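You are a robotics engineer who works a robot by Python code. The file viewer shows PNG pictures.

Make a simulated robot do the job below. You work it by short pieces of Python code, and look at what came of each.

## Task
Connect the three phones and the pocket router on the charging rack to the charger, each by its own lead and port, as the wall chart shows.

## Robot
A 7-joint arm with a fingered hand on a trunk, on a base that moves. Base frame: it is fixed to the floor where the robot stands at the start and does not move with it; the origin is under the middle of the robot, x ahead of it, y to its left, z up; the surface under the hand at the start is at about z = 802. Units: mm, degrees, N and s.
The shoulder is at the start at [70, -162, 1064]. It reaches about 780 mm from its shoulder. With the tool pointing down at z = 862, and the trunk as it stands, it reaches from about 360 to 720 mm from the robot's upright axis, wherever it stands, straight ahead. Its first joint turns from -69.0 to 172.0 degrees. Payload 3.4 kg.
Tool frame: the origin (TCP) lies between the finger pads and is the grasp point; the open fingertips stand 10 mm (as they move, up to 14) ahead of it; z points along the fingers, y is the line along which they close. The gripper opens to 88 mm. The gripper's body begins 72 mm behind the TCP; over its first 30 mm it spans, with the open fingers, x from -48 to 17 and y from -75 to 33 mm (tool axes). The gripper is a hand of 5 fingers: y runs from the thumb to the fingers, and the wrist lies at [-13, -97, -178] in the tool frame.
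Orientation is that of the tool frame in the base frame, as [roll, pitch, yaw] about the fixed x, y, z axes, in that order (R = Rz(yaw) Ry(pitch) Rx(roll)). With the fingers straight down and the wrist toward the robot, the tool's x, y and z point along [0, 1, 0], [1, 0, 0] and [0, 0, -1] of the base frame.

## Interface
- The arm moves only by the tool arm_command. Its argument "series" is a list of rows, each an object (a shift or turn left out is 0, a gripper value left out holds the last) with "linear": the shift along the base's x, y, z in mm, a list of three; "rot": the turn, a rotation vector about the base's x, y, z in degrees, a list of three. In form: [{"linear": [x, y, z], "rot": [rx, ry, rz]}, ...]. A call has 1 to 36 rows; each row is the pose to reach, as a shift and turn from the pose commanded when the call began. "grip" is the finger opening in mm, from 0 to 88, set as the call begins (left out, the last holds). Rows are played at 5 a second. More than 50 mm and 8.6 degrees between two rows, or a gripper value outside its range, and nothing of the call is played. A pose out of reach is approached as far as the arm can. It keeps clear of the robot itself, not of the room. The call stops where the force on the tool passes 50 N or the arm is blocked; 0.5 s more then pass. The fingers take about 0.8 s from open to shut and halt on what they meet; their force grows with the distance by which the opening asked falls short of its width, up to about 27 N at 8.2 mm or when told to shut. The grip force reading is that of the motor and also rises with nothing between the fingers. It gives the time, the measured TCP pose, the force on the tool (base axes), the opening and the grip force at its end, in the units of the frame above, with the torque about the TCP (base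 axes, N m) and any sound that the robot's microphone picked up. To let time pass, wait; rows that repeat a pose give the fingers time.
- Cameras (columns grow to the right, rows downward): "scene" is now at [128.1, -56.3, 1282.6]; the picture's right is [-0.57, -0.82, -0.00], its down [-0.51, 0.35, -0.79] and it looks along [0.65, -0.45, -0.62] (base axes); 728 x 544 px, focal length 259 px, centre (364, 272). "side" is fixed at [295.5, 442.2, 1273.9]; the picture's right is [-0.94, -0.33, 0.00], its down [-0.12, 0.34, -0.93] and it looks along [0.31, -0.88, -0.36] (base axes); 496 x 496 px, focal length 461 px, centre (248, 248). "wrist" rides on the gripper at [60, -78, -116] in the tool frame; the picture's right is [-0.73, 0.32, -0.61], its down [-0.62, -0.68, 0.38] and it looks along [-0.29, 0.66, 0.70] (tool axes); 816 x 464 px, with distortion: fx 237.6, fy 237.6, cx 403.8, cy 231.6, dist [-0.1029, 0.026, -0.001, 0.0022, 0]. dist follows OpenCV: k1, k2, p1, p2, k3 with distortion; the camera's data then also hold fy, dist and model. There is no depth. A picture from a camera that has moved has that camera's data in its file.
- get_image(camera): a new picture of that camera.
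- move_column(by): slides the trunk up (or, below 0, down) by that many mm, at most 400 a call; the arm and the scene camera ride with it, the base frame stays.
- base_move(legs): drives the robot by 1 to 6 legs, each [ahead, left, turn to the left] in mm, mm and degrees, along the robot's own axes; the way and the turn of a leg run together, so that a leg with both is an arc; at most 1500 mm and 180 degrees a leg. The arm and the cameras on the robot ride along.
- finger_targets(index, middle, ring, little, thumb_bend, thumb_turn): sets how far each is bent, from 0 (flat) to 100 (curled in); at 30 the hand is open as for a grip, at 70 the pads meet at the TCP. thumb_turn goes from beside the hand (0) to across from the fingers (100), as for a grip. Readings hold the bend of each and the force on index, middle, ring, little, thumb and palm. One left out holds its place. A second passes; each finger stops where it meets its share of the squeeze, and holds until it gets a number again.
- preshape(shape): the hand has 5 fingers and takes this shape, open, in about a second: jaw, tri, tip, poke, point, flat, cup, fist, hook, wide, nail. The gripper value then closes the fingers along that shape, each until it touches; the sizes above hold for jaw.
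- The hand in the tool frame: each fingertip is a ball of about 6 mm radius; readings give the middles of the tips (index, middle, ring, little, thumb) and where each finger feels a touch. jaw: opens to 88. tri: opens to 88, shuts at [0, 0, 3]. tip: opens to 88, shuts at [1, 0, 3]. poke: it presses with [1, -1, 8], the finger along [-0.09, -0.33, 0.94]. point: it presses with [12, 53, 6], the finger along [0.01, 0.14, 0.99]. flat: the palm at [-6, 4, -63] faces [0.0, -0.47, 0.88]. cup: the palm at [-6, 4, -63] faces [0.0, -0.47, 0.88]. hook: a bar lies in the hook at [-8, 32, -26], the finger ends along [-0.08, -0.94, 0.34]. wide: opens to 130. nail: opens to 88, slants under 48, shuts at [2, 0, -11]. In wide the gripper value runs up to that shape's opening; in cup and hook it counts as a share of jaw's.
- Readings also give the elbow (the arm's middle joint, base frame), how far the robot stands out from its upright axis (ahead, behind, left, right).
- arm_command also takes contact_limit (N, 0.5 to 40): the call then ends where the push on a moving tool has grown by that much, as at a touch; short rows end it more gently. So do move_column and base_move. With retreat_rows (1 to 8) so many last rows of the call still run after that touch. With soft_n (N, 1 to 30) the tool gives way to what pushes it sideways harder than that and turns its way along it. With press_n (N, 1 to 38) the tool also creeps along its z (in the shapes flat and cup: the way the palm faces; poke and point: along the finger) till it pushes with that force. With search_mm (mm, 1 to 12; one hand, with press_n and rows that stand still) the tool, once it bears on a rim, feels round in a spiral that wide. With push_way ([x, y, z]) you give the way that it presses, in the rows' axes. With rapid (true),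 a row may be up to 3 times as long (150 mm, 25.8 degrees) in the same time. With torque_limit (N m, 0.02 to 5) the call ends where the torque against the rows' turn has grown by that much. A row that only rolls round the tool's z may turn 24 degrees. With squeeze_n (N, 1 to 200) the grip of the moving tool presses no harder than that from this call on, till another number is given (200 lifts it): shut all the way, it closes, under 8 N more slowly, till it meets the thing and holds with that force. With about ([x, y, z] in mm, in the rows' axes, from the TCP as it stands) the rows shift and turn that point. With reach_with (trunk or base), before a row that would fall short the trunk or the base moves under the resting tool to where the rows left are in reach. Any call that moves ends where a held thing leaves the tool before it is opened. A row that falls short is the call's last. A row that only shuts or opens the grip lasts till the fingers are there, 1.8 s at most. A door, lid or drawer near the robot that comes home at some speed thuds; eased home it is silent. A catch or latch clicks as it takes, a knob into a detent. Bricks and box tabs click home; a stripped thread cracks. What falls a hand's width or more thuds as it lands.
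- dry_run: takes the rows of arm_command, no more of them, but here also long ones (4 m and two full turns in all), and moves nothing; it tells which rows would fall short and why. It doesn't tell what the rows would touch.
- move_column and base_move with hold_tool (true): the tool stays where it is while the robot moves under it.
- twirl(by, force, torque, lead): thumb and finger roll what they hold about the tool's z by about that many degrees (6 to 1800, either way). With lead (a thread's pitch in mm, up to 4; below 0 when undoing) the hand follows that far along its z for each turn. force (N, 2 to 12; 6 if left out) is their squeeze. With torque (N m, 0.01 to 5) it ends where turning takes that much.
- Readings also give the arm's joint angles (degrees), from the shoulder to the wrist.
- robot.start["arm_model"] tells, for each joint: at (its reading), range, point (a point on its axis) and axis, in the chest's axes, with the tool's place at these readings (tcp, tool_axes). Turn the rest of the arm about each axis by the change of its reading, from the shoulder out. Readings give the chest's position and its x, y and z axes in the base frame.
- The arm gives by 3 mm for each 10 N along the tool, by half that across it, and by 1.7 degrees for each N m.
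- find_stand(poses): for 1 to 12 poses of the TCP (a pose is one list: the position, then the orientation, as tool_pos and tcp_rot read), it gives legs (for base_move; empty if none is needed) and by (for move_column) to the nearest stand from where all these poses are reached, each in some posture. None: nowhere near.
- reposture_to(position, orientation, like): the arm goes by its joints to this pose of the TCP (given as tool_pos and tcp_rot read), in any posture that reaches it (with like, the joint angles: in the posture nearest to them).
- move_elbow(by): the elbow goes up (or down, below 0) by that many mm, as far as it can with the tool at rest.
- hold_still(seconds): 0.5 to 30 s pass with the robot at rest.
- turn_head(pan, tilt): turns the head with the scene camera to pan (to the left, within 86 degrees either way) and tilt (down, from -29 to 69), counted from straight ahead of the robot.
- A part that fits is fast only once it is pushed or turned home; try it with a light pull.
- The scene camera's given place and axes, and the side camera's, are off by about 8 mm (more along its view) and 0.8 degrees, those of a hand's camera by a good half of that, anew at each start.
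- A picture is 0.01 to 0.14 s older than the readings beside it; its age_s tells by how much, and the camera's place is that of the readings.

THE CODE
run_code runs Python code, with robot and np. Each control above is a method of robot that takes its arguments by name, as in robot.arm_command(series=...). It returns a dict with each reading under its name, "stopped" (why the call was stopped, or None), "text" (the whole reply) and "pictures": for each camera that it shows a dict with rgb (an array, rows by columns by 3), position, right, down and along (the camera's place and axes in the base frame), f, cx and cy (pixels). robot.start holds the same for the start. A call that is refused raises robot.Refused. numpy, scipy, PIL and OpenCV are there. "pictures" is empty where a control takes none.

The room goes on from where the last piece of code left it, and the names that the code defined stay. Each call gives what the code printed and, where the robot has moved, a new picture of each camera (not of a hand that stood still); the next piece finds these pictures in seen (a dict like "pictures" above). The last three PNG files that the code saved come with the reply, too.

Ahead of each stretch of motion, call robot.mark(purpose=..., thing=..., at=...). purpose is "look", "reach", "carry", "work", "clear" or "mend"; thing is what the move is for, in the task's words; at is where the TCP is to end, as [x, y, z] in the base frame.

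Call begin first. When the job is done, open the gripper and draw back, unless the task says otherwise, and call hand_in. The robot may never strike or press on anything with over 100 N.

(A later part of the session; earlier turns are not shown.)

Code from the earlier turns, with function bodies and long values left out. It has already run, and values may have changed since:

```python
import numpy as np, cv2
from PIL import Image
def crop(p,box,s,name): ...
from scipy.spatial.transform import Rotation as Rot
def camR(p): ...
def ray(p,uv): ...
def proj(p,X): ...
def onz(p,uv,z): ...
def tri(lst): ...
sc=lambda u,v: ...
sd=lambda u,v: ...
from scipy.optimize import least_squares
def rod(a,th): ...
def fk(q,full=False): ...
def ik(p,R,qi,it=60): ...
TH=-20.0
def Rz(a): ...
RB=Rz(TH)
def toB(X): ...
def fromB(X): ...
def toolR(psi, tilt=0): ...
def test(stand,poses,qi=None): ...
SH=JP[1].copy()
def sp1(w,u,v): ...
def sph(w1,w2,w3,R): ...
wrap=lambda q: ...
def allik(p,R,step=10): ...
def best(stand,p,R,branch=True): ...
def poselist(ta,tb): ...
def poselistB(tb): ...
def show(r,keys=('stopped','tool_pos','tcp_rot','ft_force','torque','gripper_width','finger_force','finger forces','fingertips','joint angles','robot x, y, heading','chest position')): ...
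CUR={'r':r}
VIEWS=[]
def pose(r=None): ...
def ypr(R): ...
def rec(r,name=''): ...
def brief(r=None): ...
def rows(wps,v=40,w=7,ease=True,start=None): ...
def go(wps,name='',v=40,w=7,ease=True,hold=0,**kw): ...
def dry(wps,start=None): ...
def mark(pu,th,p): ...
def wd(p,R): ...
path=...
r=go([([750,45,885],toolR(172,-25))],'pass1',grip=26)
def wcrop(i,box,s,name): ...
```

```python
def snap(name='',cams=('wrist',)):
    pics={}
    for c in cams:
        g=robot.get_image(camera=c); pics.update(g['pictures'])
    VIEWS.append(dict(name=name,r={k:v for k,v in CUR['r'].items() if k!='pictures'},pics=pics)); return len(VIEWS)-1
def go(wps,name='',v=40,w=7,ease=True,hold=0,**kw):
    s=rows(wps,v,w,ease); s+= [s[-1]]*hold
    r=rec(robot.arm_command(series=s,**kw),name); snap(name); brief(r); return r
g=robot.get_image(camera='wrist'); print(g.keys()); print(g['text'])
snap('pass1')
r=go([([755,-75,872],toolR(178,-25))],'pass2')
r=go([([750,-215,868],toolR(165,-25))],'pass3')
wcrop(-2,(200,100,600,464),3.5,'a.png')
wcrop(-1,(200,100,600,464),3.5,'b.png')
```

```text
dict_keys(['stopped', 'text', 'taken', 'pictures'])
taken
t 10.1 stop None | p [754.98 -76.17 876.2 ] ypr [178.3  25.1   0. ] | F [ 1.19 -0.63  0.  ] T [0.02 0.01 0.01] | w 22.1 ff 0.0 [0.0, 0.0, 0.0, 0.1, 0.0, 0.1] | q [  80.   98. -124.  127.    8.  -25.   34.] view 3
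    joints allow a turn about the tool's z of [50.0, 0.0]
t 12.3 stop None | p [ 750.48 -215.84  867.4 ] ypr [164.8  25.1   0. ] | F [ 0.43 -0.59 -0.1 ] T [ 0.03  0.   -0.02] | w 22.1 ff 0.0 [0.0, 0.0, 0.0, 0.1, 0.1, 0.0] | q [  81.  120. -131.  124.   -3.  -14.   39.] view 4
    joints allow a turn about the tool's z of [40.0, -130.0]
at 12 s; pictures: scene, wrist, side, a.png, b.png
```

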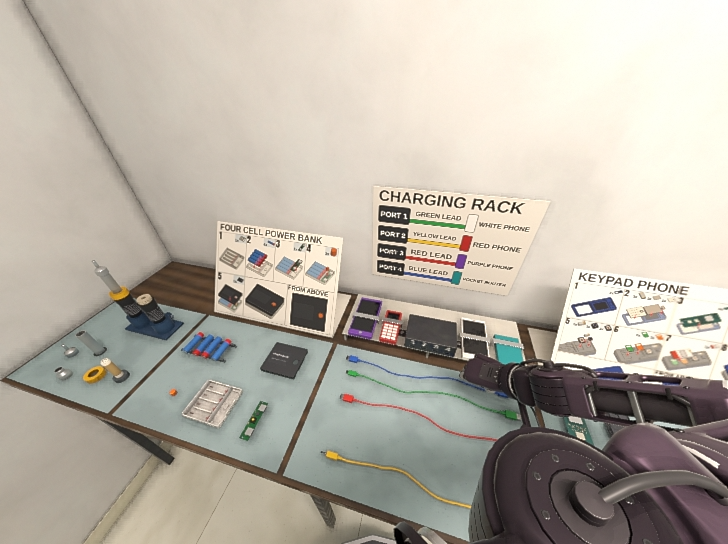

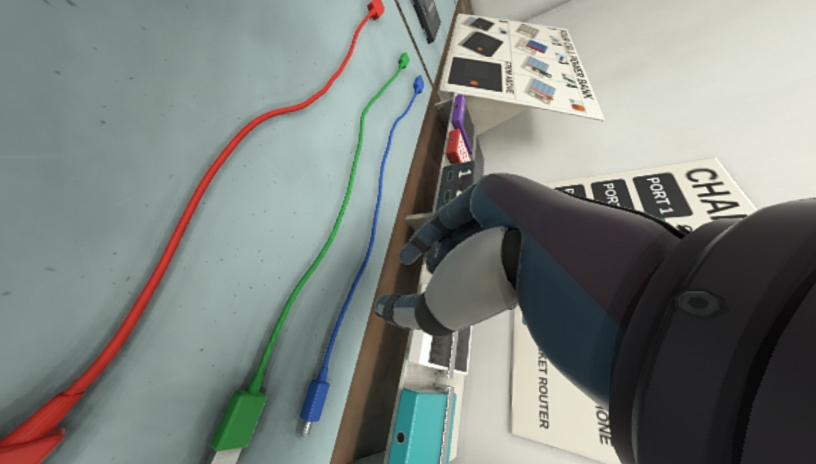

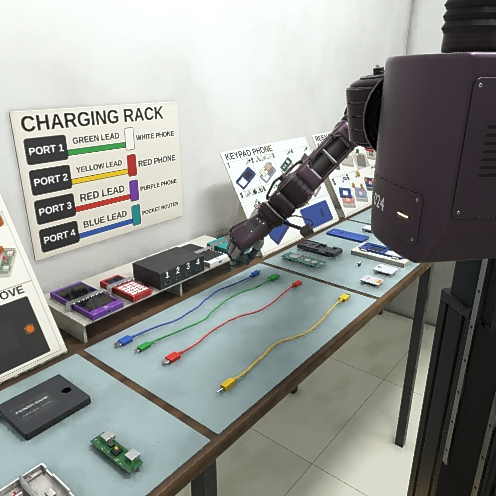

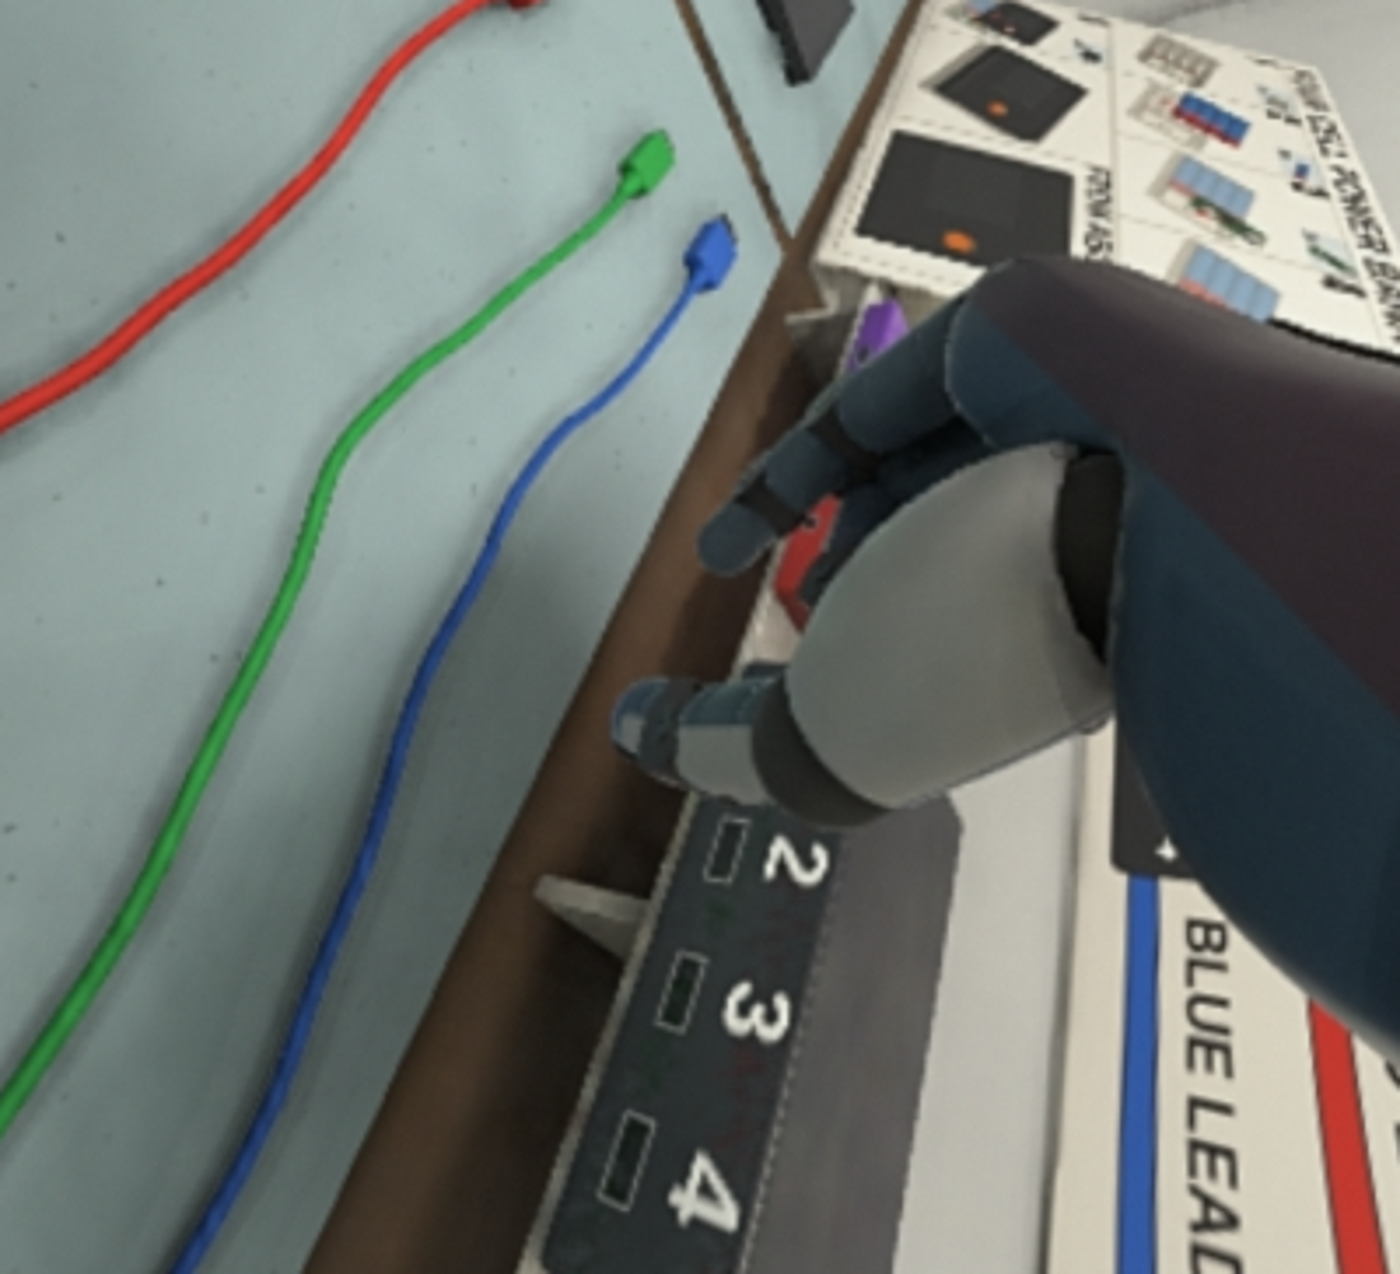

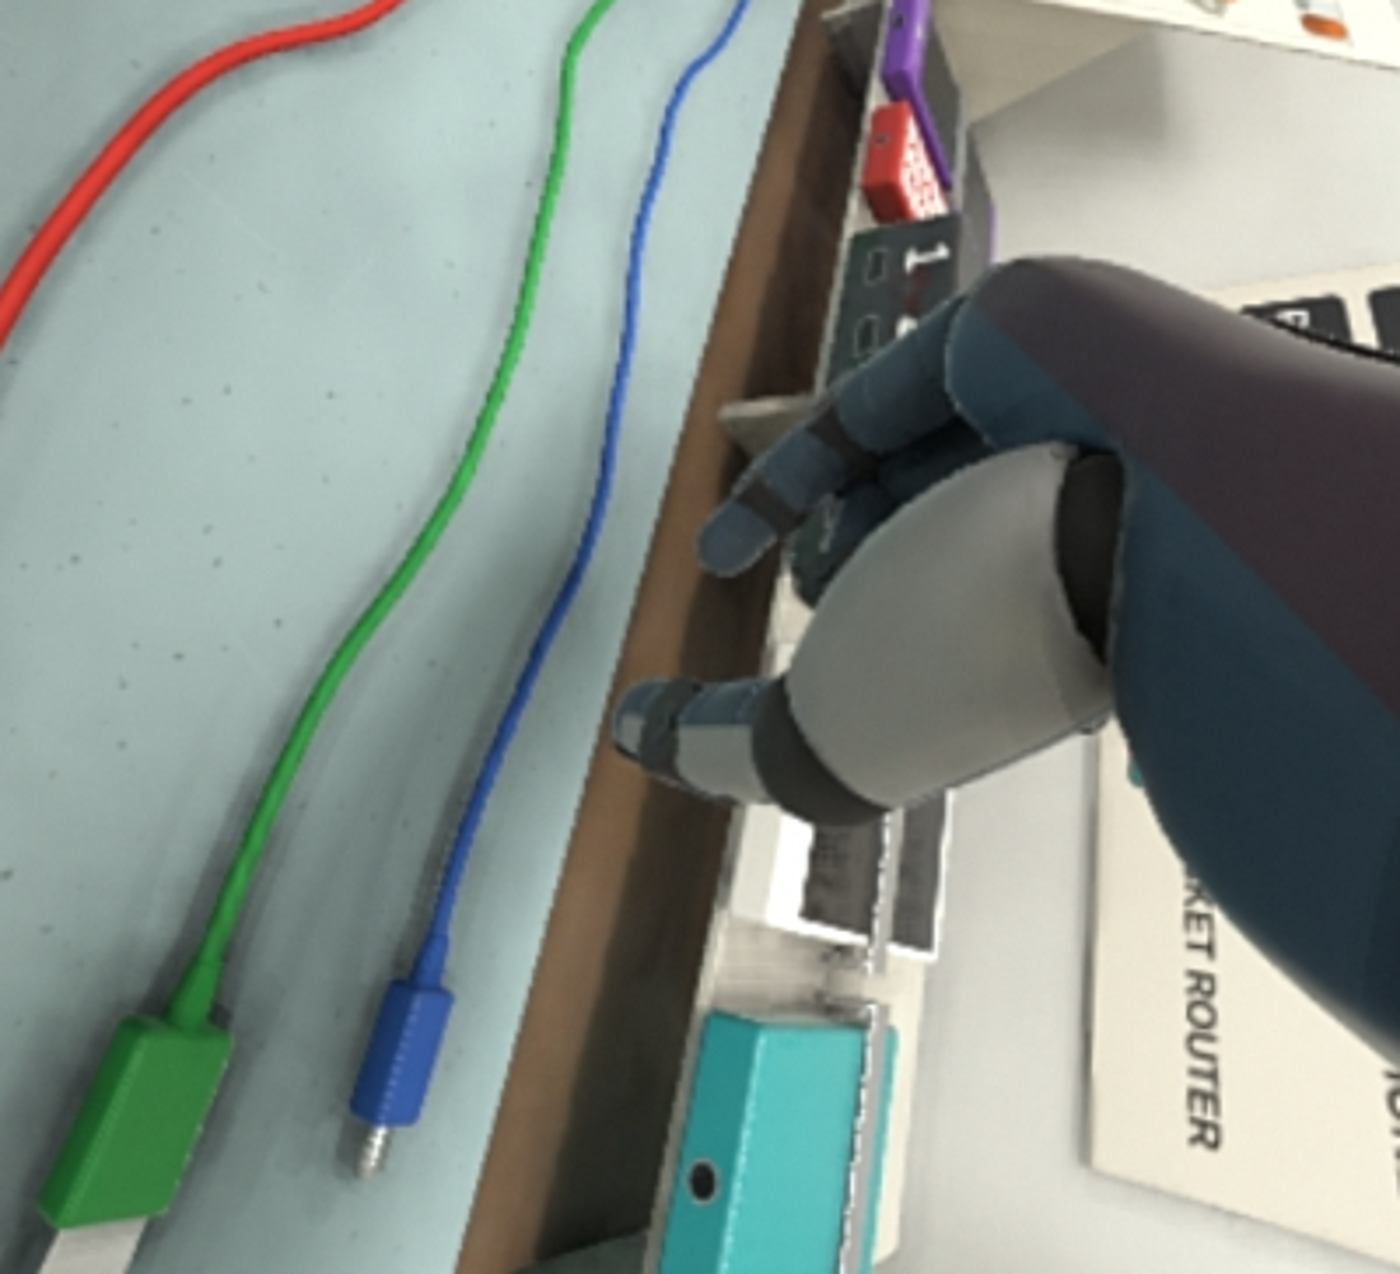

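```python
print(toB(CUR['r']['elbow']),toB(CUR['r']['chest position']))
CAL=np.zeros(6); VD={}
def cam(i,cal=None,vd=None):
    cal=CAL if cal is None else cal
    p=VIEWS[i]['pics']['wrist']; Rc=camR(p)@RB; pos=toB(p['position'])
    pos=pos+Rc.T@cal[:3]; Rc=Rot.from_rotvec(cal[3:6],degrees=True).as_matrix()@Rc
    d=VD.get(i) if vd is None else vd
    if d is not None:
        tp=toB(VIEWS[i]['r']['tool_pos']); dR=Rot.from_rotvec(d[3:],degrees=True).as_matrix()
        pos=tp+dR@(pos-tp)+d[:3]; Rc=Rc@dR.T
    q=dict(p); q.update(position=pos,right=Rc[0],down=Rc[1],along=Rc[2]); return q
def fcam(p):
    q=dict(p); Rc=camR(p)@RB; q.update(position=toB(p['position']),right=Rc[0],down=Rc[1],along=Rc[2]); return q
def warp(c,O,U,V,w,h,interp=cv2.INTER_CUBIC):
    gx,gy=np.meshgrid(np.arange(w),np.arange(h)); X=np.array(O)+gx.reshape(-1,1)*np.array(U)+gy.reshape(-1,1)*np.array(V)
    uv=proj(c,X); cc=(X-c['position'])@camR(c).T
    bad=(cc[:,2]<=1)|((cc[:,0]**2+cc[:,1]**2)>6*cc[:,2]**2); uv[bad]=-10
    m=(uv-PC).reshape(h,w,2).astype(np.float32)
    return cv2.remap(c['rgb'],m[...,0],m[...,1],interp)
PC=0.5   # continuous pixel coords: centre of pixel (0,0) is at 0.5
def grid(im,a0,b0,s,step,sa=-1,sb=-1,col=(255,255,0)):
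    im=np.ascontiguousarray(im); h,w=im.shape[:2]
    for a in np.arange(np.ceil(min(a0,a0+sa*w/s)/step)*step,max(a0,a0+sa*w/s),step):
        x=int(round((a-a0)*sa*s)); cv2.line(im,(x,0),(x,8),col,1); cv2.putText(im,'%d'%a,(x-14,20),0,0.4,col,1)
    for b in np.arange(np.ceil(min(b0,b0+sb*h/s)/step)*step,max(b0,b0+sb*h/s),step):
        y=int(round((b-b0)*sb*s)); cv2.line(im,(0,y),(8,y),col,1); cv2.putText(im,'%d'%b,(10,y+4),0,0.4,col,1)
    return im
def top(c,n1,t1,dn,dt,z,s=4,step=20):   # up=+n, left=+t
    return grid(warp(c,[n1,t1,z],[0,-1/s,0],[-1/s,0,0],int(dt*s),int(dn*s)),t1,n1,s,step)
def face(c,t1,z1,dt,dz,n,s=4,step=20):
    return grid(warp(c,[n,t1,z1],[0,-1/s,0],[0,0,-1/s],int(dt*s),int(dz*s)),t1,z1,s,step)
def save(ims,name,ax=0): Image.fromarray(np.concatenate(ims,ax)).save(name)
save([face(cam(i),140,900,500,90,820,3) for i in(1,2,3,4)],'a.png')
save([top(cam(i),840,160,240,520,802,2.2) for i in(2,3,4)],'b.png')
```

```text
[ 554.39 -444.28 1216.7 ] [ 263.89 -111.04 1214.9 ]
at 12 s; pictures: a.png, b.png
```

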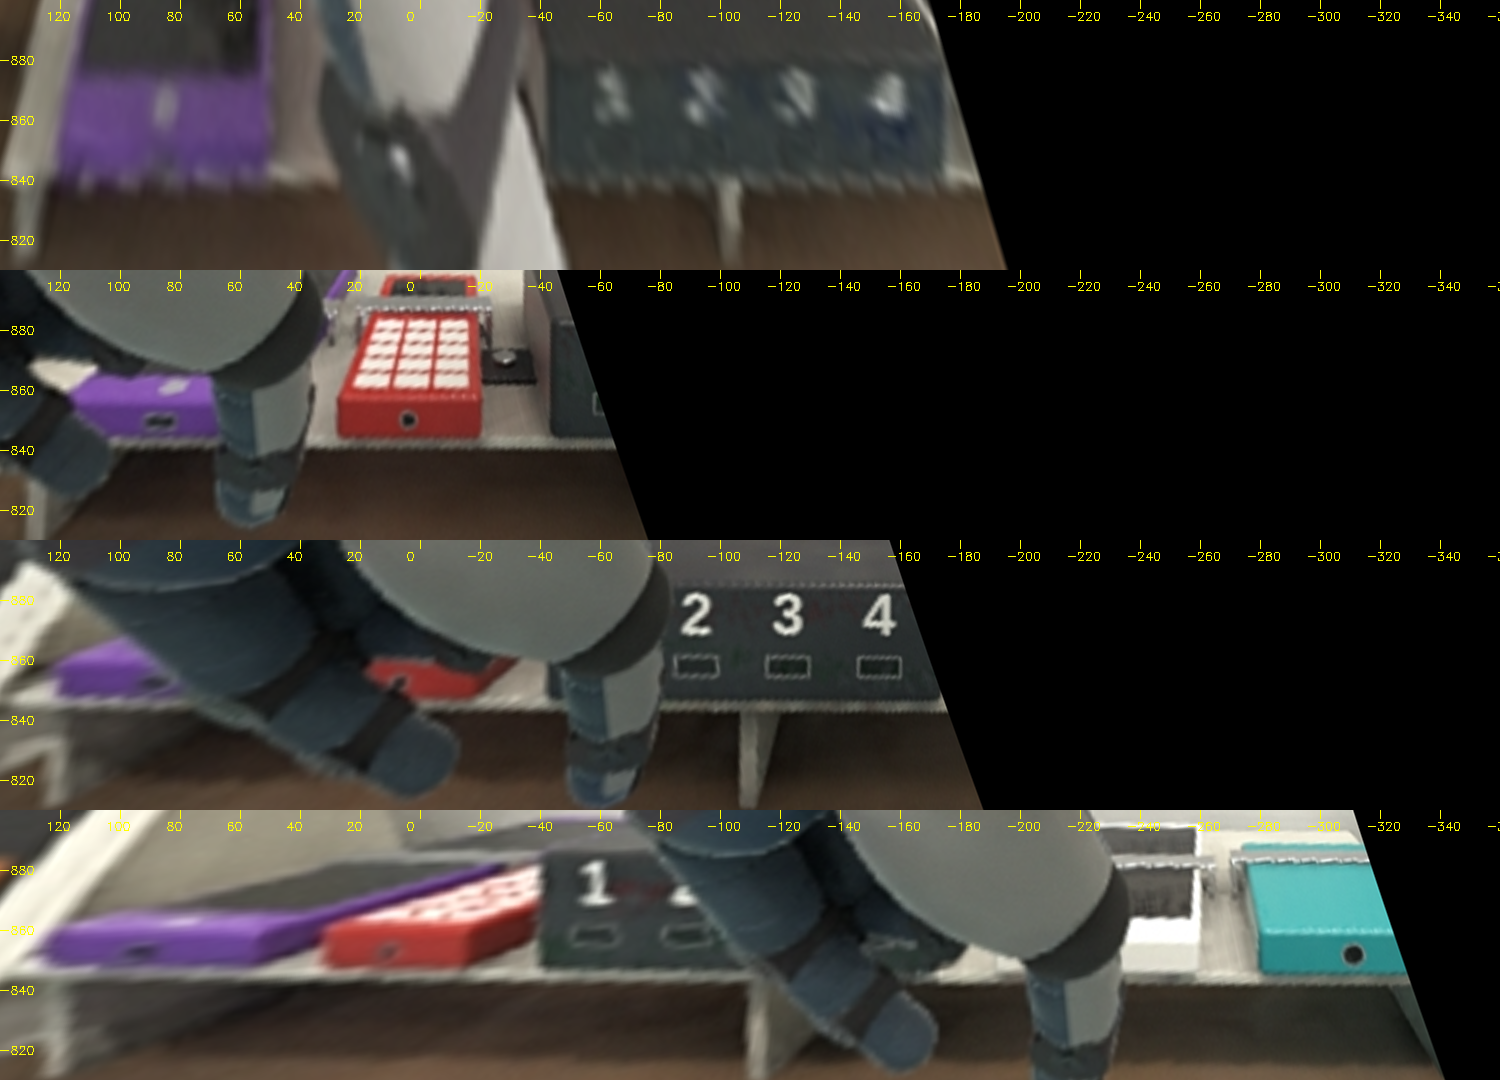

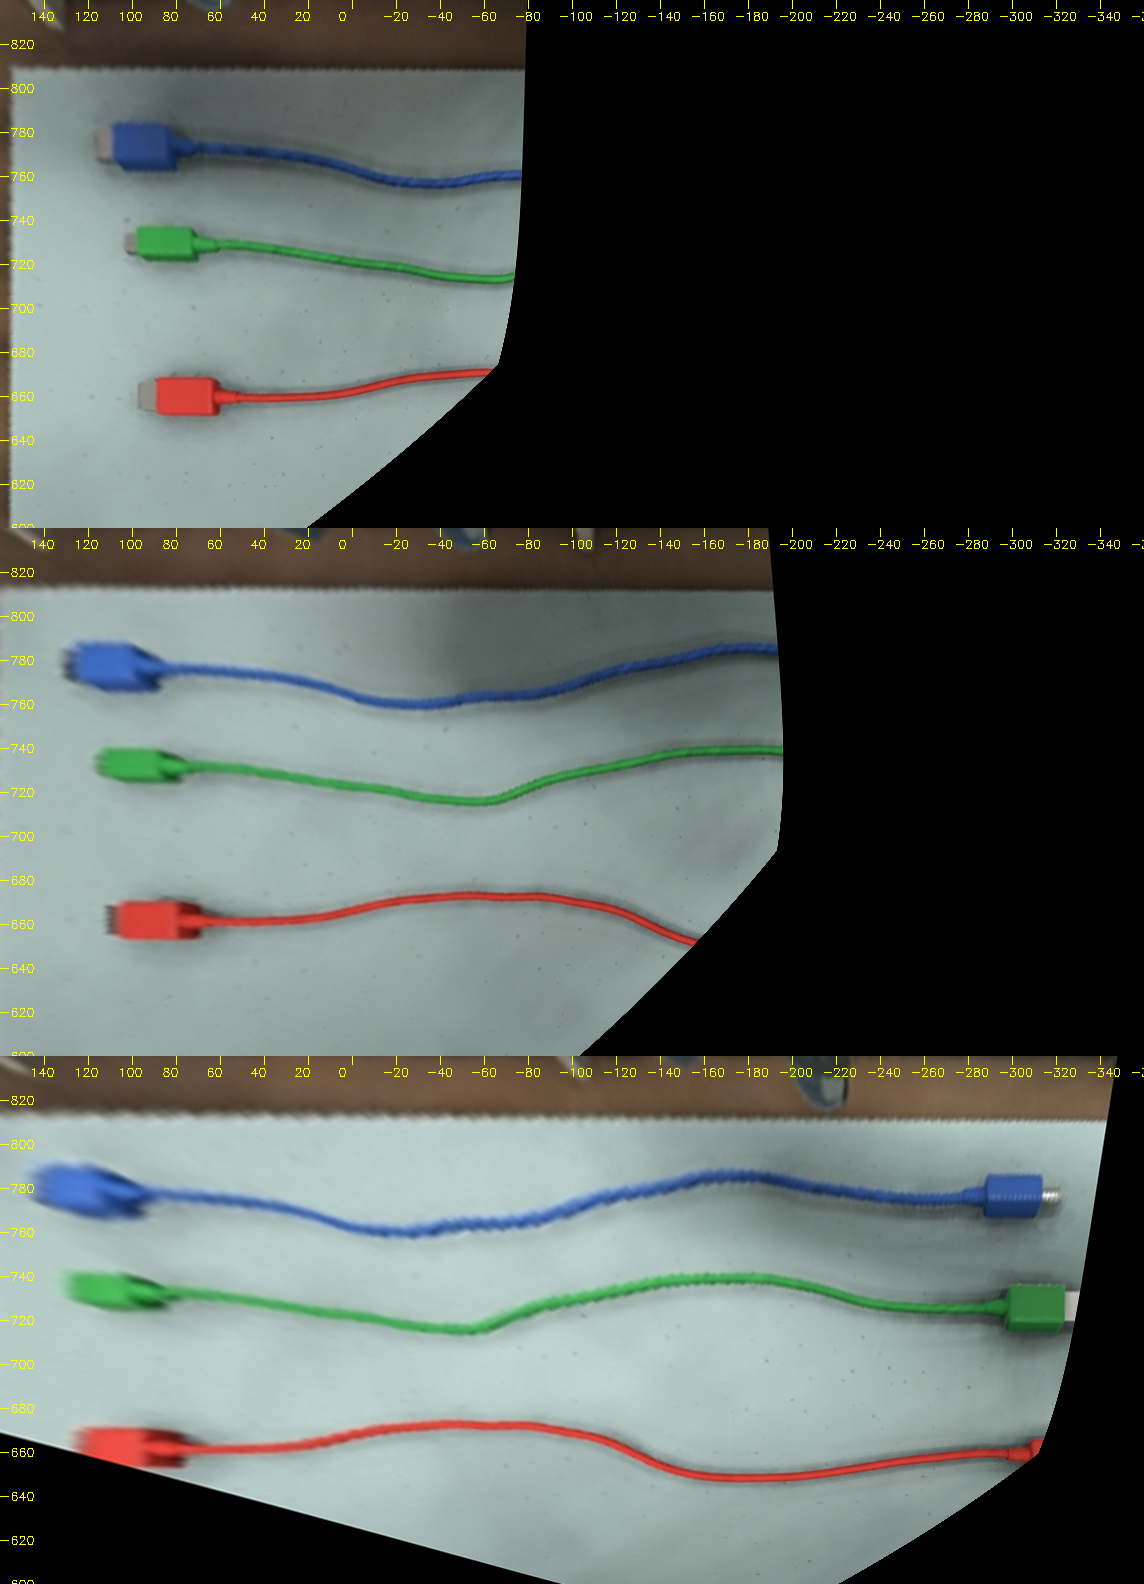

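```python
path=[([735,-280,858],toolR(125,-25)),([724,-303,838],toolR(90,-25))]
s=robot.dry_run(series=rows(path+[([724,-305,809],toolR(90,-25))]))['text']; print(s)
if s.startswith('every row'):
    r=go(path,'pre greenA',grip=30)
    print(toB(r['elbow']),r['fingertips'])
    wcrop(-1,(250,150,550,420),4.5,'a.png')
```

```text
every row is in reach
fingertips at the last pose, as now bent (base frame): [[593.0, -541.0, 803.0], [577.0, -522.0, 846.0], [571.0, -531.0, 857.0], [568.0, -536.0, 867.0], [558.0, -528.0, 804.0]]
t 17.6 stop None | p [ 725.11 -301.37  836.6 ] ypr [90.  25.1  0.2] | F [-0.33  0.62  0.5 ] T [ 0.01 -0.02  0.02] | w 26.6 ff 0.1 [0.1, 0.0, 0.0, 0.1, 0.1, 0.1] | q [ 10.  99. -83. 130.   6. -74. 122.] view 5
    joints allow a turn about the tool's z of [10.0, -170.0]
[ 667.97 -356.65 1230.7 ] [[0.1, 21.5, 4.1], [-7.6, -3.1, -39.5], [-20.5, -5.3, -46.2], [-30.3, -6.9, -52.0], [-0.3, -21.2, 2.3]]
at 18 s; pictures: scene, wrist, side, a.png
```

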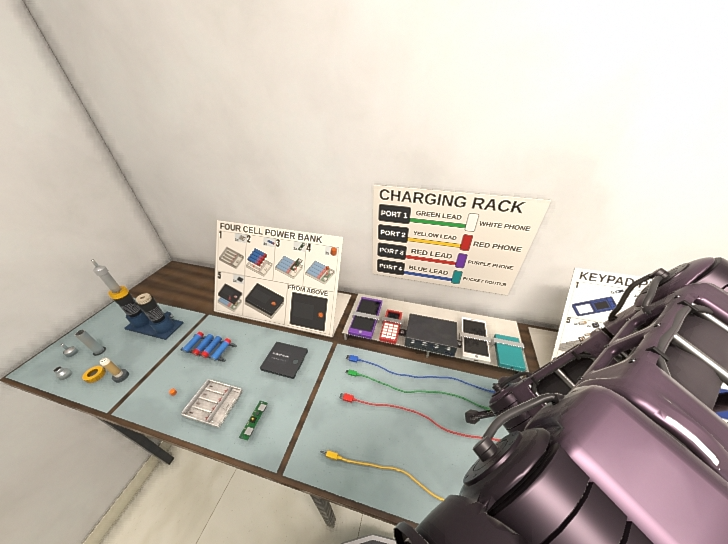

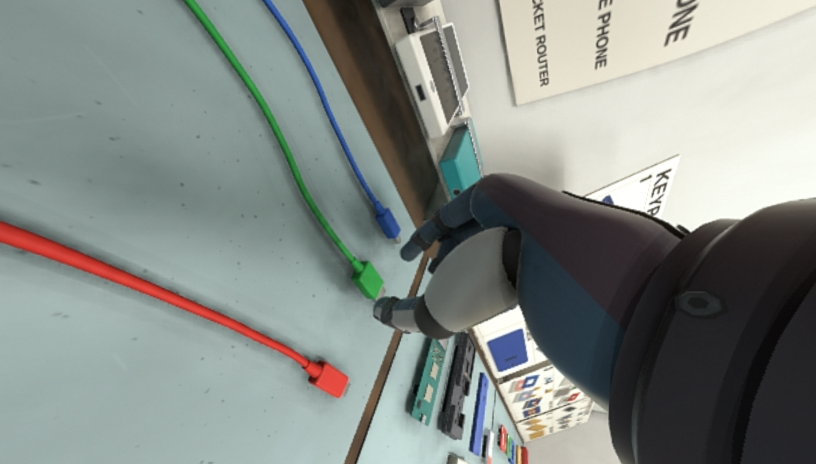

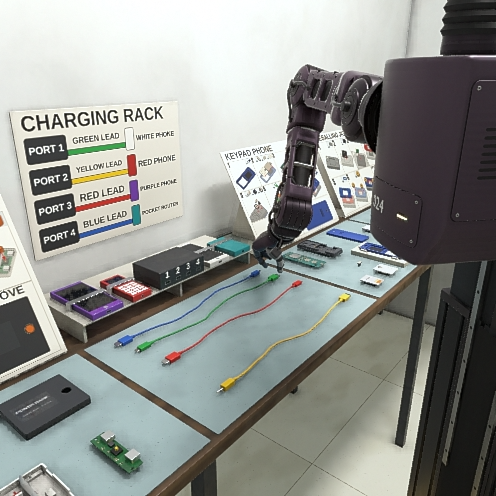

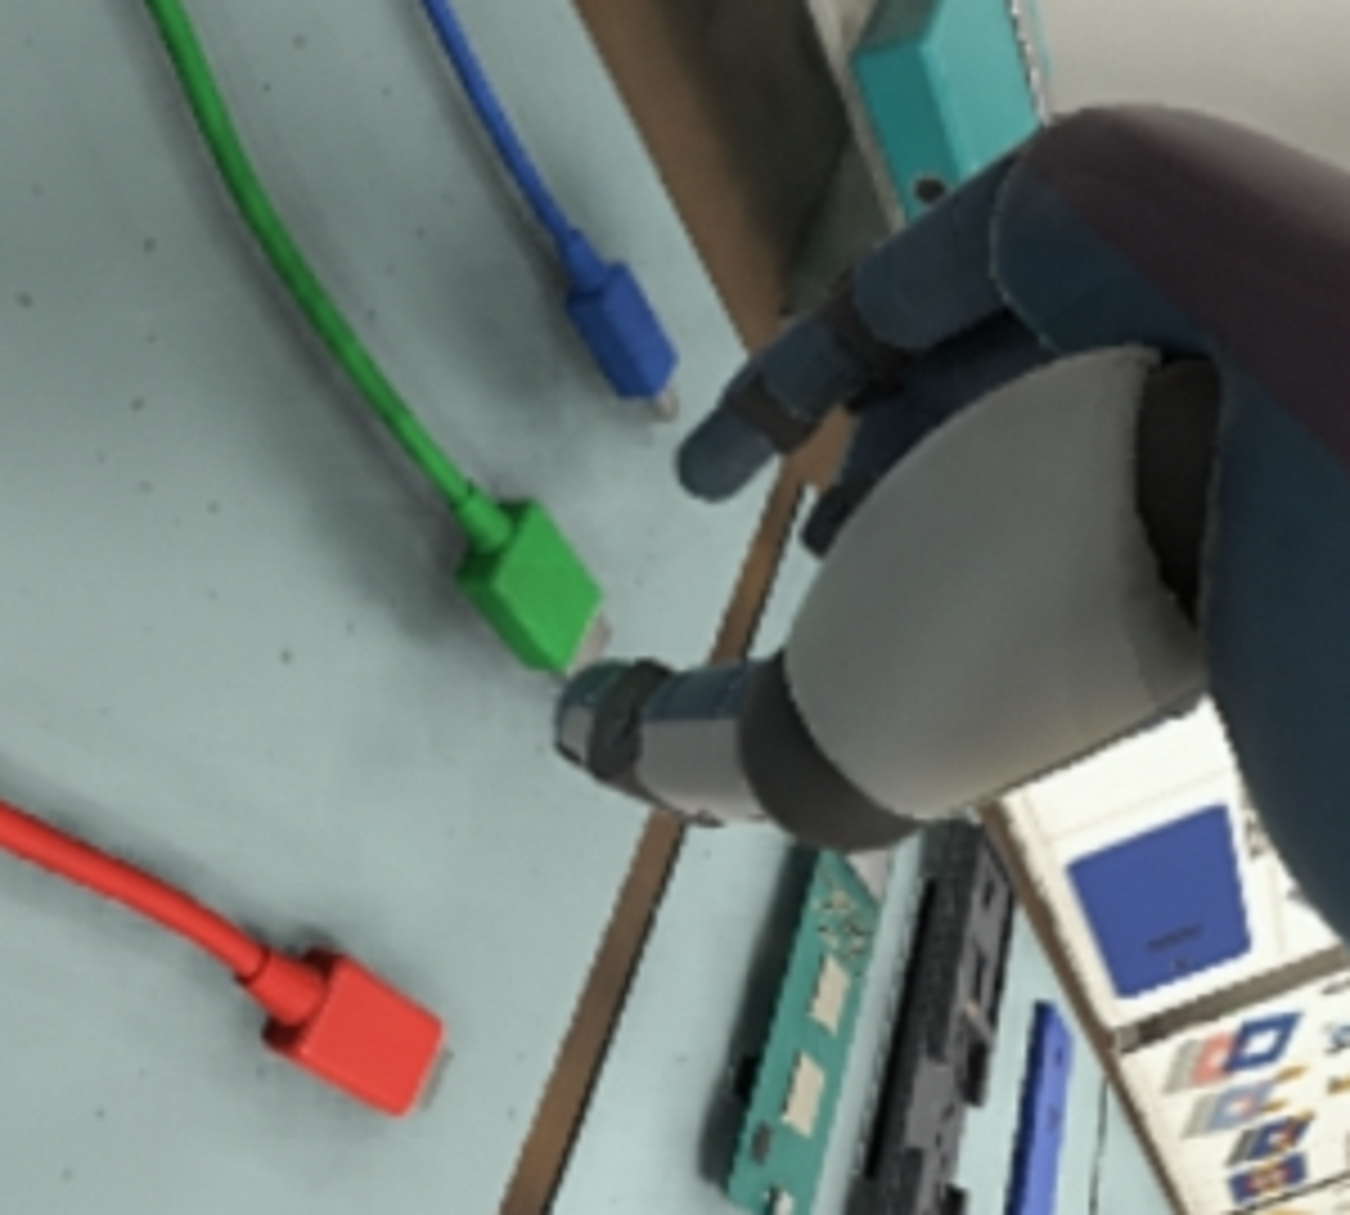

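```python
from scipy import ndimage as ndi
def specks(i,thr=4.0):
    im=VIEWS[i]['pics']['wrist']['rgb'].astype(np.float32); g=im.mean(2)
    hsv=cv2.cvtColor(cv2.GaussianBlur(VIEWS[i]['pics']['wrist']['rgb'],(0,0),1.0),cv2.COLOR_RGB2HSV)
    mat=(hsv[...,0]>70)&(hsv[...,0]<100)&(hsv[...,1]<70)&(hsv[...,1]>12)&(hsv[...,2]>80)
    mat=ndi.binary_erosion(ndi.binary_closing(mat,iterations=2),iterations=5)
    d=ndi.gaussian_filter(g,3.0)-ndi.gaussian_filter(g,0.9)
    pk=(d==ndi.maximum_filter(d,7))&(d>thr)&mat
    out=[]
    for y,x in zip(*np.nonzero(pk)):
        w=np.clip(d[y-3:y+4,x-3:x+4]-0.35*d[y,x],0,None); yy,xx=np.mgrid[-3:4,-3:4]
        if w.shape!=(7,7): continue
        out.append((x+(w*xx).sum()/w.sum()+PC,y+(w*yy).sum()/w.sum()+PC,d[y,x]))
    return np.array(out)
SP={i:specks(i) for i in(2,3,4,5)}
import matplotlib; matplotlib.use('Agg'); import matplotlib.pyplot as plt
plt.figure(figsize=(16,9))
for i,col in zip((2,3,4,5),'rgbk'):
    X=np.array([onz(cam(i),s[:2],802) for s in SP[i]]); print(i,len(X))
    plt.scatter(-X[:,1],X[:,0],s=SP[i][:,2]*3,c=col,alpha=.6)
plt.xlim(-160,380);plt.ylim(540,830);plt.gca().set_aspect('equal');plt.tight_layout();plt.savefig('a.png');plt.close()
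save([face(cam(i),150,1200,500,330,965,1.5,50) for i in(0,1,2)],'b.png',1)
save([face(cam(i),150,1200,500,330,965,1.5,50) for i in(3,4,5)],'c.png',1)
```

```text
Traceback (most recent call last):
  File "code17", line 17, in <module>
    import matplotlib; matplotlib.use('Agg'); import matplotlib.pyplot as plt
    ^^^^^^^^^^^^^^^^^
ModuleNotFoundError: No module named 'matplotlib'
at 18 s; pictures: none, as the robot has not moved
```

```python
im=np.full((870,1620,3),255,np.uint8)
for i,col in zip((2,3,4,5),[(255,0,0),(0,160,0),(0,0,255),(0,0,0)]):
    X=np.array([onz(cam(i),s[:2],802) for s in SP[i]]); print(i,len(X))
    for x,s in zip(X,SP[i]): cv2.circle(im,(int((160-x[1])*3),int((830-x[0])*3)),int(1+np.sqrt(s[2])),col,1,cv2.LINE_AA)
Image.fromarray(grid(im,160,830,3,20,col=(0,0,0))).save('a.png')
save([face(cam(i),150,1200,500,330,965,1.2,50) for i in(0,1,2)],'b.png',1)
save([face(cam(i),150,1200,500,330,965,1.2,50) for i in(3,4,5)],'c.png',1)
```

```text
2 70
3 64
4 67
5 87
at 18 s; pictures: a.png, b.png, c.png
```

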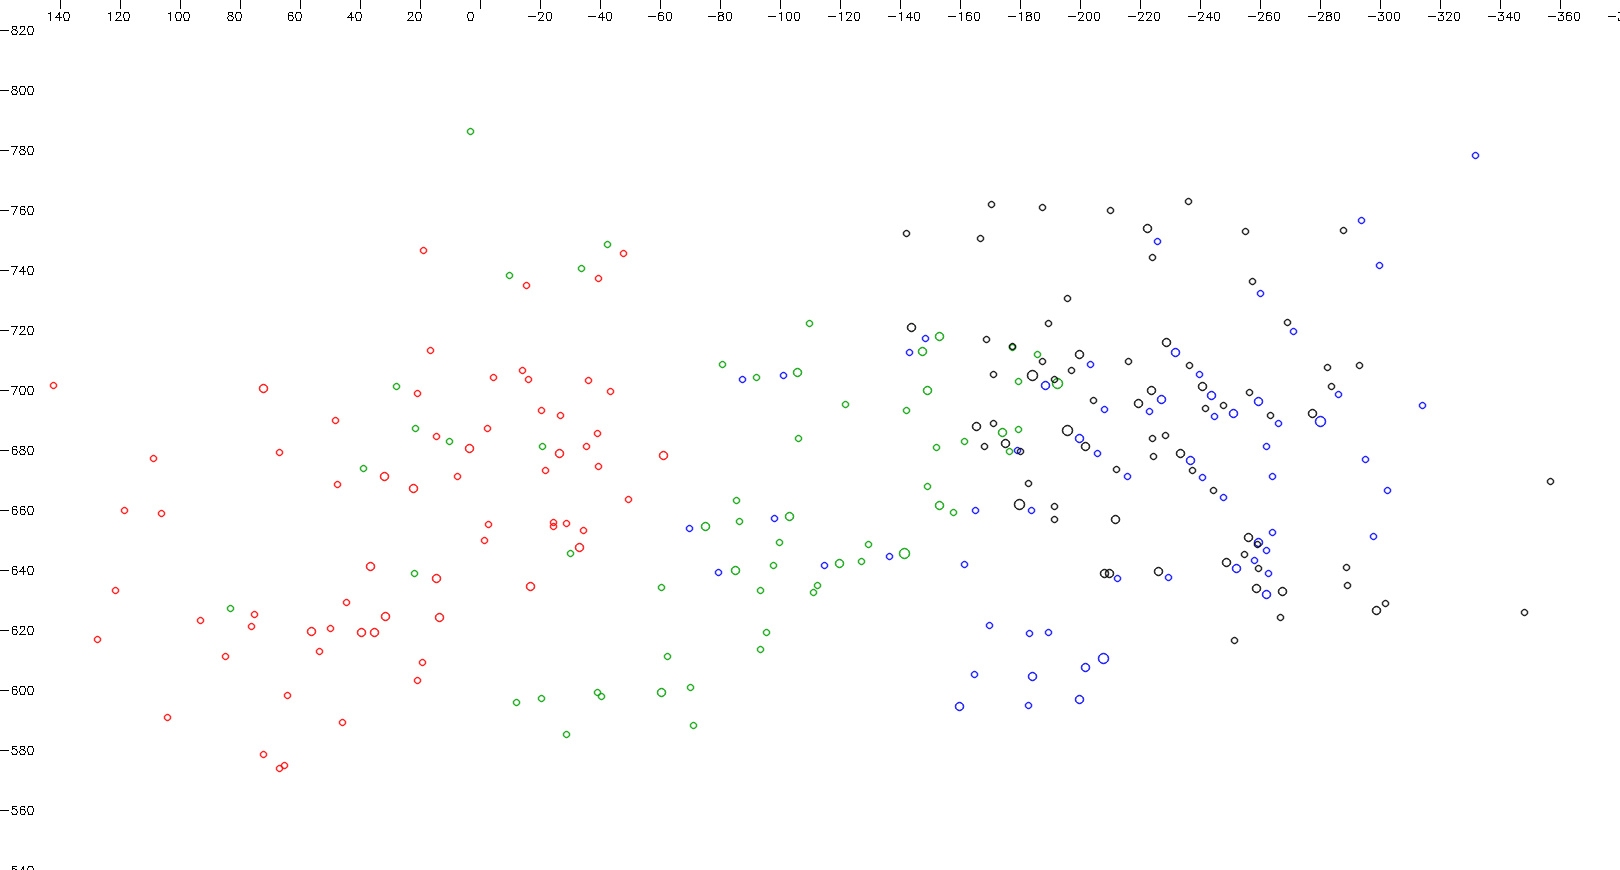

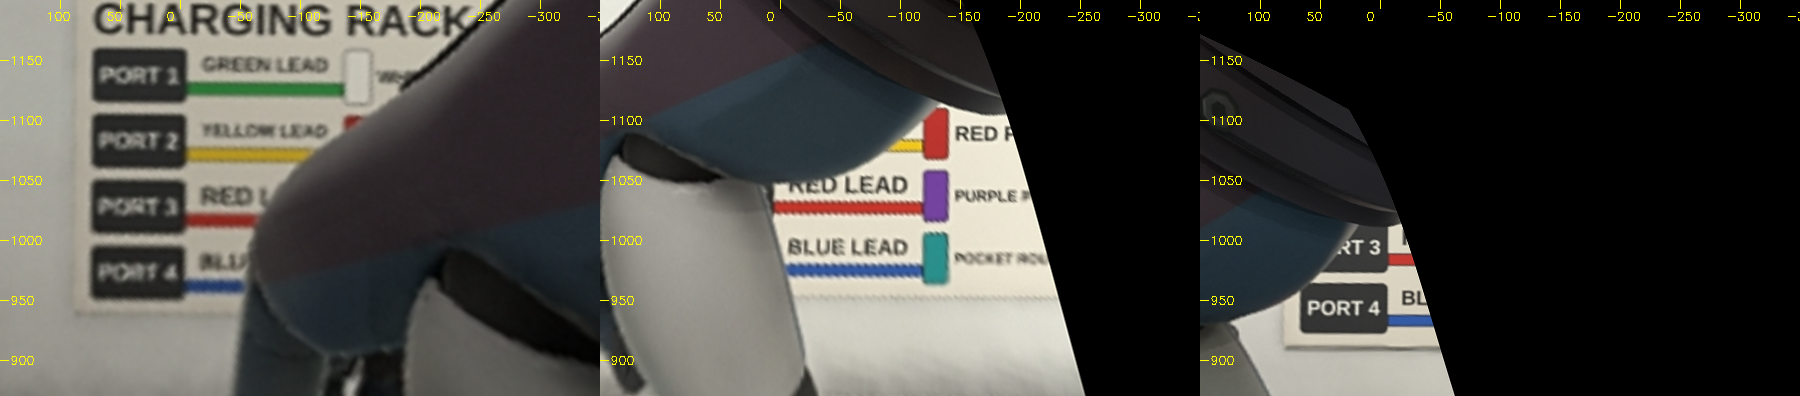

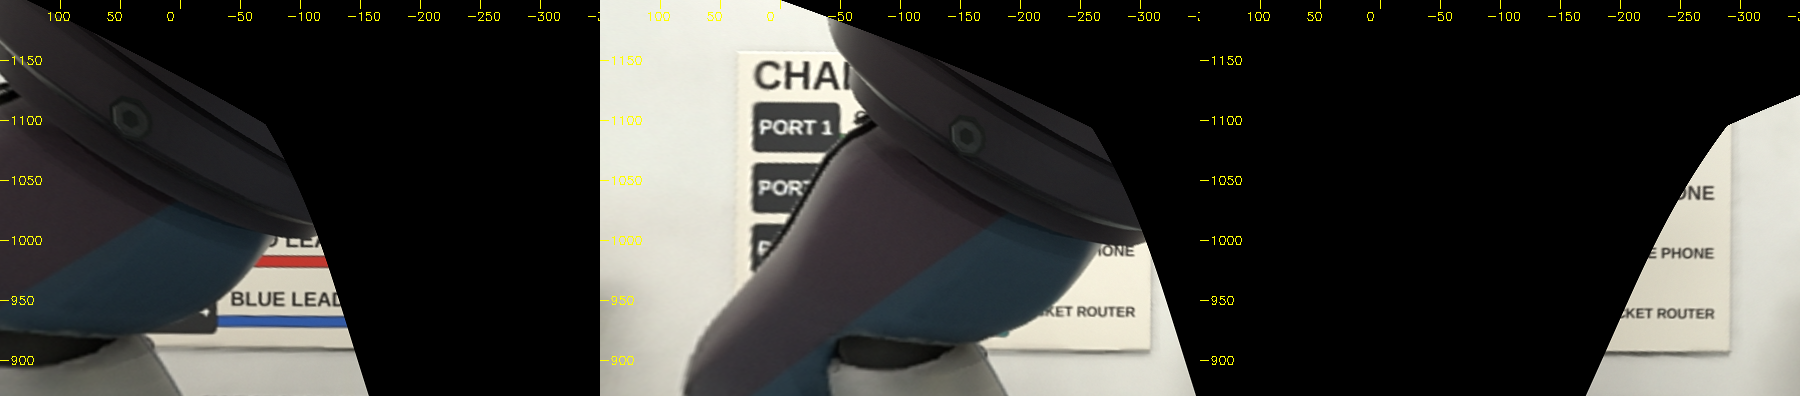

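```python
HM=np.zeros((464,816),np.uint8)
cv2.fillPoly(HM,[np.array([(345,355),(370,290),(395,245),(410,210),(470,170),(500,165),(570,185),(690,218),(816,190),(816,464),(600,464),(600,410),(545,365),(515,320),(450,345),(350,385)],np.int32)],255)
def planematch(i,j,O,U,V,w,h,half=14,srch=30,nmax=60,thr=0.9):
    ci,cj=cam(i),cam(j); out=[]
    def prep(c):
        im=warp(c,O,U,V,w,h).astype(np.float32); m=dict(c); m['rgb']=255-HM
        return im,ndi.binary_erosion(warp(m,O,U,V,w,h,cv2.INTER_NEAREST)>128,iterations=half+2)
    a,ma=prep(ci); b,mb=prep(cj)
    a=cv2.GaussianBlur(a,(0,0),1.5);b=cv2.GaussianBlur(b,(0,0),1.5)
    f=cv2.goodFeaturesToTrack(a.mean(2),nmax,0.03,half,mask=(ma&mb).astype(np.uint8),blockSize=9)
    if f is None: return out
    for x,y in f[:,0].astype(int):
        x0,y0=max(x-half-srch,0),max(y-half-srch,0)
        T=a[y-half:y+half+1,x-half:x+half+1]; B=b[y0:y+half+srch+1,x0:x+half+srch+1]
        res=cv2.matchTemplate(B,T,cv2.TM_CCOEFF_NORMED); yy,xx=np.unravel_index(res.argmax(),res.shape)
        if res.max()<thr or not(0<yy<res.shape[0]-1 and 0<xx<res.shape[1]-1): continue
        dx=(res[yy,xx-1]-res[yy,xx+1])/(2*(res[yy,xx-1]-2*res[yy,xx]+res[yy,xx+1])); dy=(res[yy-1,xx]-res[yy+1,xx])/(2*(res[yy-1,xx]-2*res[yy,xx]+res[yy+1,xx]))
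        x2,y2=x0+xx+half+dx,y0+yy+half+dy
        if not mb[int(y2),int(x2)]: continue
        Xa=np.array(O)+x*np.array(U)+y*np.array(V); Xb=np.array(O)+x2*np.array(U)+y2*np.array(V)
        out.append((i,proj(ci,Xa)[0],j,proj(cj,Xb)[0],Xa,Xb-Xa))
    return out
def speckmatch(i,j,z,off=(0,0,0),tol=1.6):
    A=np.array([onz(cam(i),s[:2],z) for s in SP[i]]);B=np.array([onz(cam(j),s[:2],z) for s in SP[j]])
    Dm=np.linalg.norm(A[:,None]+off-B[None],axis=2); out=[]
    for a in range(len(A)):
        b=Dm[a].argmin()
        if Dm[a,b]<tol and Dm[:,b].argmin()==a: out.append((i,SP[i][a,:2],j,SP[j][b,:2],A[a],B[b]-A[a]))
    return out
def rays(c,uv):
    K=np.array([[c['f'],0,c['cx']],[0,c['f'],c['cy']],[0,0,1]],float)
    n=cv2.undistortPointsIter(np.array(uv,float).reshape(-1,1,2),K,np.array(c['dist'],float),None,None,(3,100,1e-9))[:,0]
    return np.c_[n,np.ones(len(n))]
def BA(groups,views,sp=0.4,sr=0.12,sig=0.4,extra=None):
    # groups: name -> (axis, value0, matches) ; planar groups (axis 2: z const ; axis 0: n const + slope) or axis None
    global CAL,VD
    names=list(groups); c0=cam(0)
    pre={g:(np.array([m[0] for m in groups[g][2]]),rays(c0,[m[1] for m in groups[g][2]]),np.array([m[2] for m in groups[g][2]]),rays(c0,[m[3] for m in groups[g][2]])) for g in names}
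    def res(x,parts=False):
        cal=x[:6]; cs={v:cam(v,cal,x[6+6*k:12+6*k]) for k,v in enumerate(views)}
        PP=np.zeros((max(views)+1,3));RR=np.zeros((max(views)+1,3,3))
        for v,c in cs.items(): PP[v]=c['position'];RR[v]=np.array([c['right'],c['down'],c['along']])
        out={}; pl=x[6+6*len(views):]
        for k,g in enumerate(names):
            ax=groups[g][0]; I,a,J,b=pre[g]
            da=np.einsum('nij,ni->nj',RR[I],a);db=np.einsum('nij,ni->nj',RR[J],b);oa,ob=PP[I],PP[J]
            if ax is None:
                nn=np.cross(da,db);nn/=np.linalg.norm(nn,axis=1)[:,None]; dist=((ob-oa)*nn).sum(1)
                X=np.array([m[4] for m in groups[g][2]]); L=np.sqrt(((X-oa)**2).sum(1)+((X-ob)**2).sum(1))
                out[g]=dist/L*237.6/sig
            else:
                N=np.array([0,0,1.]) if ax==2 else np.array([1,pl[2*k+1]/1000,0])
                Xa=oa+da*((pl[2*k]-oa@N)/(da@N))[:,None];Xb=ob+db*((pl[2*k]-ob@N)/(db@N))[:,None]
                wa=1/((Xa-oa)**2).sum(1)[:,None]**2;wb=1/((Xb-ob)**2).sum(1)[:,None]**2; X=(Xa*wa+Xb*wb)/(wa+wb)
                ca=np.einsum('nij,nj->ni',RR[I],X-oa);cb=np.einsum('nij,nj->ni',RR[J],X-ob)
                out[g]=np.r_[(ca[:,:2]/ca[:,2:]-a[:,:2]).ravel(),(cb[:,:2]/cb[:,2:]-b[:,:2]).ravel()]*237.6/sig
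        if parts: return out
        o=np.concatenate(list(out.values())); o=np.sign(o)*np.sqrt(2*np.log1p(o*o/2))
        pri=np.r_[cal[:3]/4,cal[3:]/0.5,np.concatenate([x[6+6*k:12+6*k]/np.array([sp]*3+[sr]*3)/(4 if v==0 else 1) for k,v in enumerate(views)]),pl[1::2]/100,(pl[0::2]-[groups[g][1] for g in names])/100]
        return np.r_[o,pri,extra(cal) if extra else []]
    x0=np.r_[CAL,np.concatenate([VD.get(v,np.zeros(6)) for v in views]),np.array([[groups[g][1],0] for g in names]).ravel()]
    s=least_squares(res,x0); cov=np.linalg.inv(s.jac.T@s.jac); sd_=np.sqrt(np.diag(cov))
    CAL=s.x[:6].copy(); VD={v:s.x[6+6*k:12+6*k] for k,v in enumerate(views)}
    print('CAL',CAL,'+-',sd_[:6])
    for v in views: print(' view',v,VD[v])
    pl=s.x[6+6*len(views):]; o=res(s.x,True)
    for k,g in enumerate(names): print(' ',g,len(groups[g][2]),pl[2*k:2*k+2],'+-',sd_[6+6*len(views)+2*k].round(2),'mad px',np.median(np.abs(o[g]))*sig)
    return {g:pl[2*k:2*k+2] for k,g in enumerate(names)}
M=speckmatch(2,3,802,(3,6,0),2.2)+speckmatch(3,4,802,(-0.5,4.6,0))+speckmatch(4,5,802,(3,3.5,0))
Wm=[]
for i,j in[(0,1),(0,2),(0,4),(1,2),(1,3),(2,3),(1,4),(4,5),(1,5)]:
    m=planematch(i,j,[1025,150,1250],[0,-.7,0],[0,0,-.7],760,520,half=16,srch=24); Wm+=m
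    if m: print(i,j,len(m),np.median([x[5] for x in m],0),np.std([x[5] for x in m],0))
PL=BA({'mat':(2,802,M),'wall':(0,1025,Wm)},list(range(6)))
```

```text
0 2 10 [ 0.   -2.7  -7.82] [0.   4.94 0.17]
0 4 20 [ 0.   -8.98 -7.71] [0.   0.16 0.5 ]
1 3 15 [ 0.   -6.08 -6.26] [0.   4.34 0.22]
2 3 1 [ 0.   -3.78  1.13] [0. 0. 0.]
1 4 1 [ 0.   -8.01 -5.59] [0. 0. 0.]
4 5 6 [0.   7.67 3.67] [0.   0.13 0.04]
1 5 2 [ 0.   -0.61 -1.97] [0.   0.02 0.01]
CAL [-0.55  0.17  6.01  0.07  0.02  0.6 ] +- [2.5  0.47 1.53 0.11 0.11 0.1 ]
 view 0 [-0.42 -0.11  0.24  0.01 -0.07  0.01]
 view 1 [-0.03  0.09 -0.01  0.01  0.02  0.04]
 view 2 [ 0.56  0.13  0.17  0.02 -0.03 -0.02]
 view 3 [-1.03 -0.53 -0.23 -0.07 -0.   -0.02]
 view 4 [ 0.67  0.35  0.35  0.04  0.03 -0.02]
 view 5 [-0.15 -0.03 -0.3  -0.05 -0.    0.02]
  mat 52 [804.07   0.  ] +- 2.98 mad px 0.0561003966257055
  wall 55 [1038.23    9.74] +- 1.22 mad px 0.02738258695630229
at 18 s; pictures: none, as the robot has not moved
```

```python
def tcam(cal=None):  # wrist camera in the tool frame
    cal=CAL if cal is None else cal
    pos=TC0[0]+TC0[1].T@cal[:3]; Rc=Rot.from_rotvec(cal[3:6],degrees=True).as_matrix()@TC0[1]
    q=dict(VIEWS[0]['pics']['wrist']); q.update(position=pos,right=Rc[0],down=Rc[1],along=Rc[2]); return q
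L=[];RR_=[]
for i in range(6):
    c=cam(i,np.zeros(6),np.zeros(6)); p,R=pose(VIEWS[i]['r']); L.append((c['position']-p)@R); RR_.append(camR(c)@R); print(i,L[-1],camR(c)[2]@R)
TC0=(np.mean(L[2:],0),Rot.from_matrix(np.array(RR_[2:])).mean().as_matrix())
def circ(c,X,rad,n=40):
    d=X-c['position'];L=np.linalg.norm(d);d=d/L;u=np.cross(d,[0,0,1.]);u/=np.linalg.norm(u);v=np.cross(d,u);a=np.linspace(0,2*np.pi,n)
    return X+rad*(np.outer(np.cos(a),u)+np.outer(np.sin(a),v))
def overlay(c,polys,ctr=None,half=30,s=10,gain=1.0,cols=None):
    if ctr is None: ctr=proj(c,np.vstack(polys).mean(0))[0]
    x0,y0=int(ctr[0]-half),int(ctr[1]-half)
    im=np.array(Image.fromarray(c['rgb']).crop((x0,y0,x0+2*half,y0+2*half)).resize((2*half*s,2*half*s),Image.BICUBIC))
    if gain!=1: im=(255*(im/255.)**(1/gain)).astype(np.uint8)
    for k,P in enumerate(polys):
        uv=(proj(c,P)-[x0,y0])*s-0.5
        cv2.polylines(im,[np.round(uv*16).astype(np.int32)],False,cols[k] if cols else (255,0,255),1,cv2.LINE_AA,4)
    return im
row=[[],[]]
for i in(1,3,5):
    c=tcam(); c['rgb']=VIEWS[i]['pics']['wrist']['rgb']; ft=np.array(VIEWS[i]['r']['fingertips'])
    for k,f in enumerate((0,4)): row[k].append(overlay(c,[circ(c,ft[f],6)],half=24,gain=1.4))
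save([np.concatenate(x,1) for x in row],'a.png')
```

```text
0 [  61.17  -75.91 -115.09] [-0.29  0.66  0.7 ]
1 [  58.92  -77.3  -115.5 ] [-0.29  0.66  0.7 ]
2 [  59.4   -77.33 -117.44] [-0.29  0.66  0.7 ]
3 [  58.22  -75.55 -115.39] [-0.29  0.66  0.7 ]
4 [  60.44  -76.02 -116.43] [-0.29  0.66  0.7 ]
5 [  60.53  -78.88 -117.52] [-0.29  0.66  0.69]
at 18 s; pictures: a.png
```

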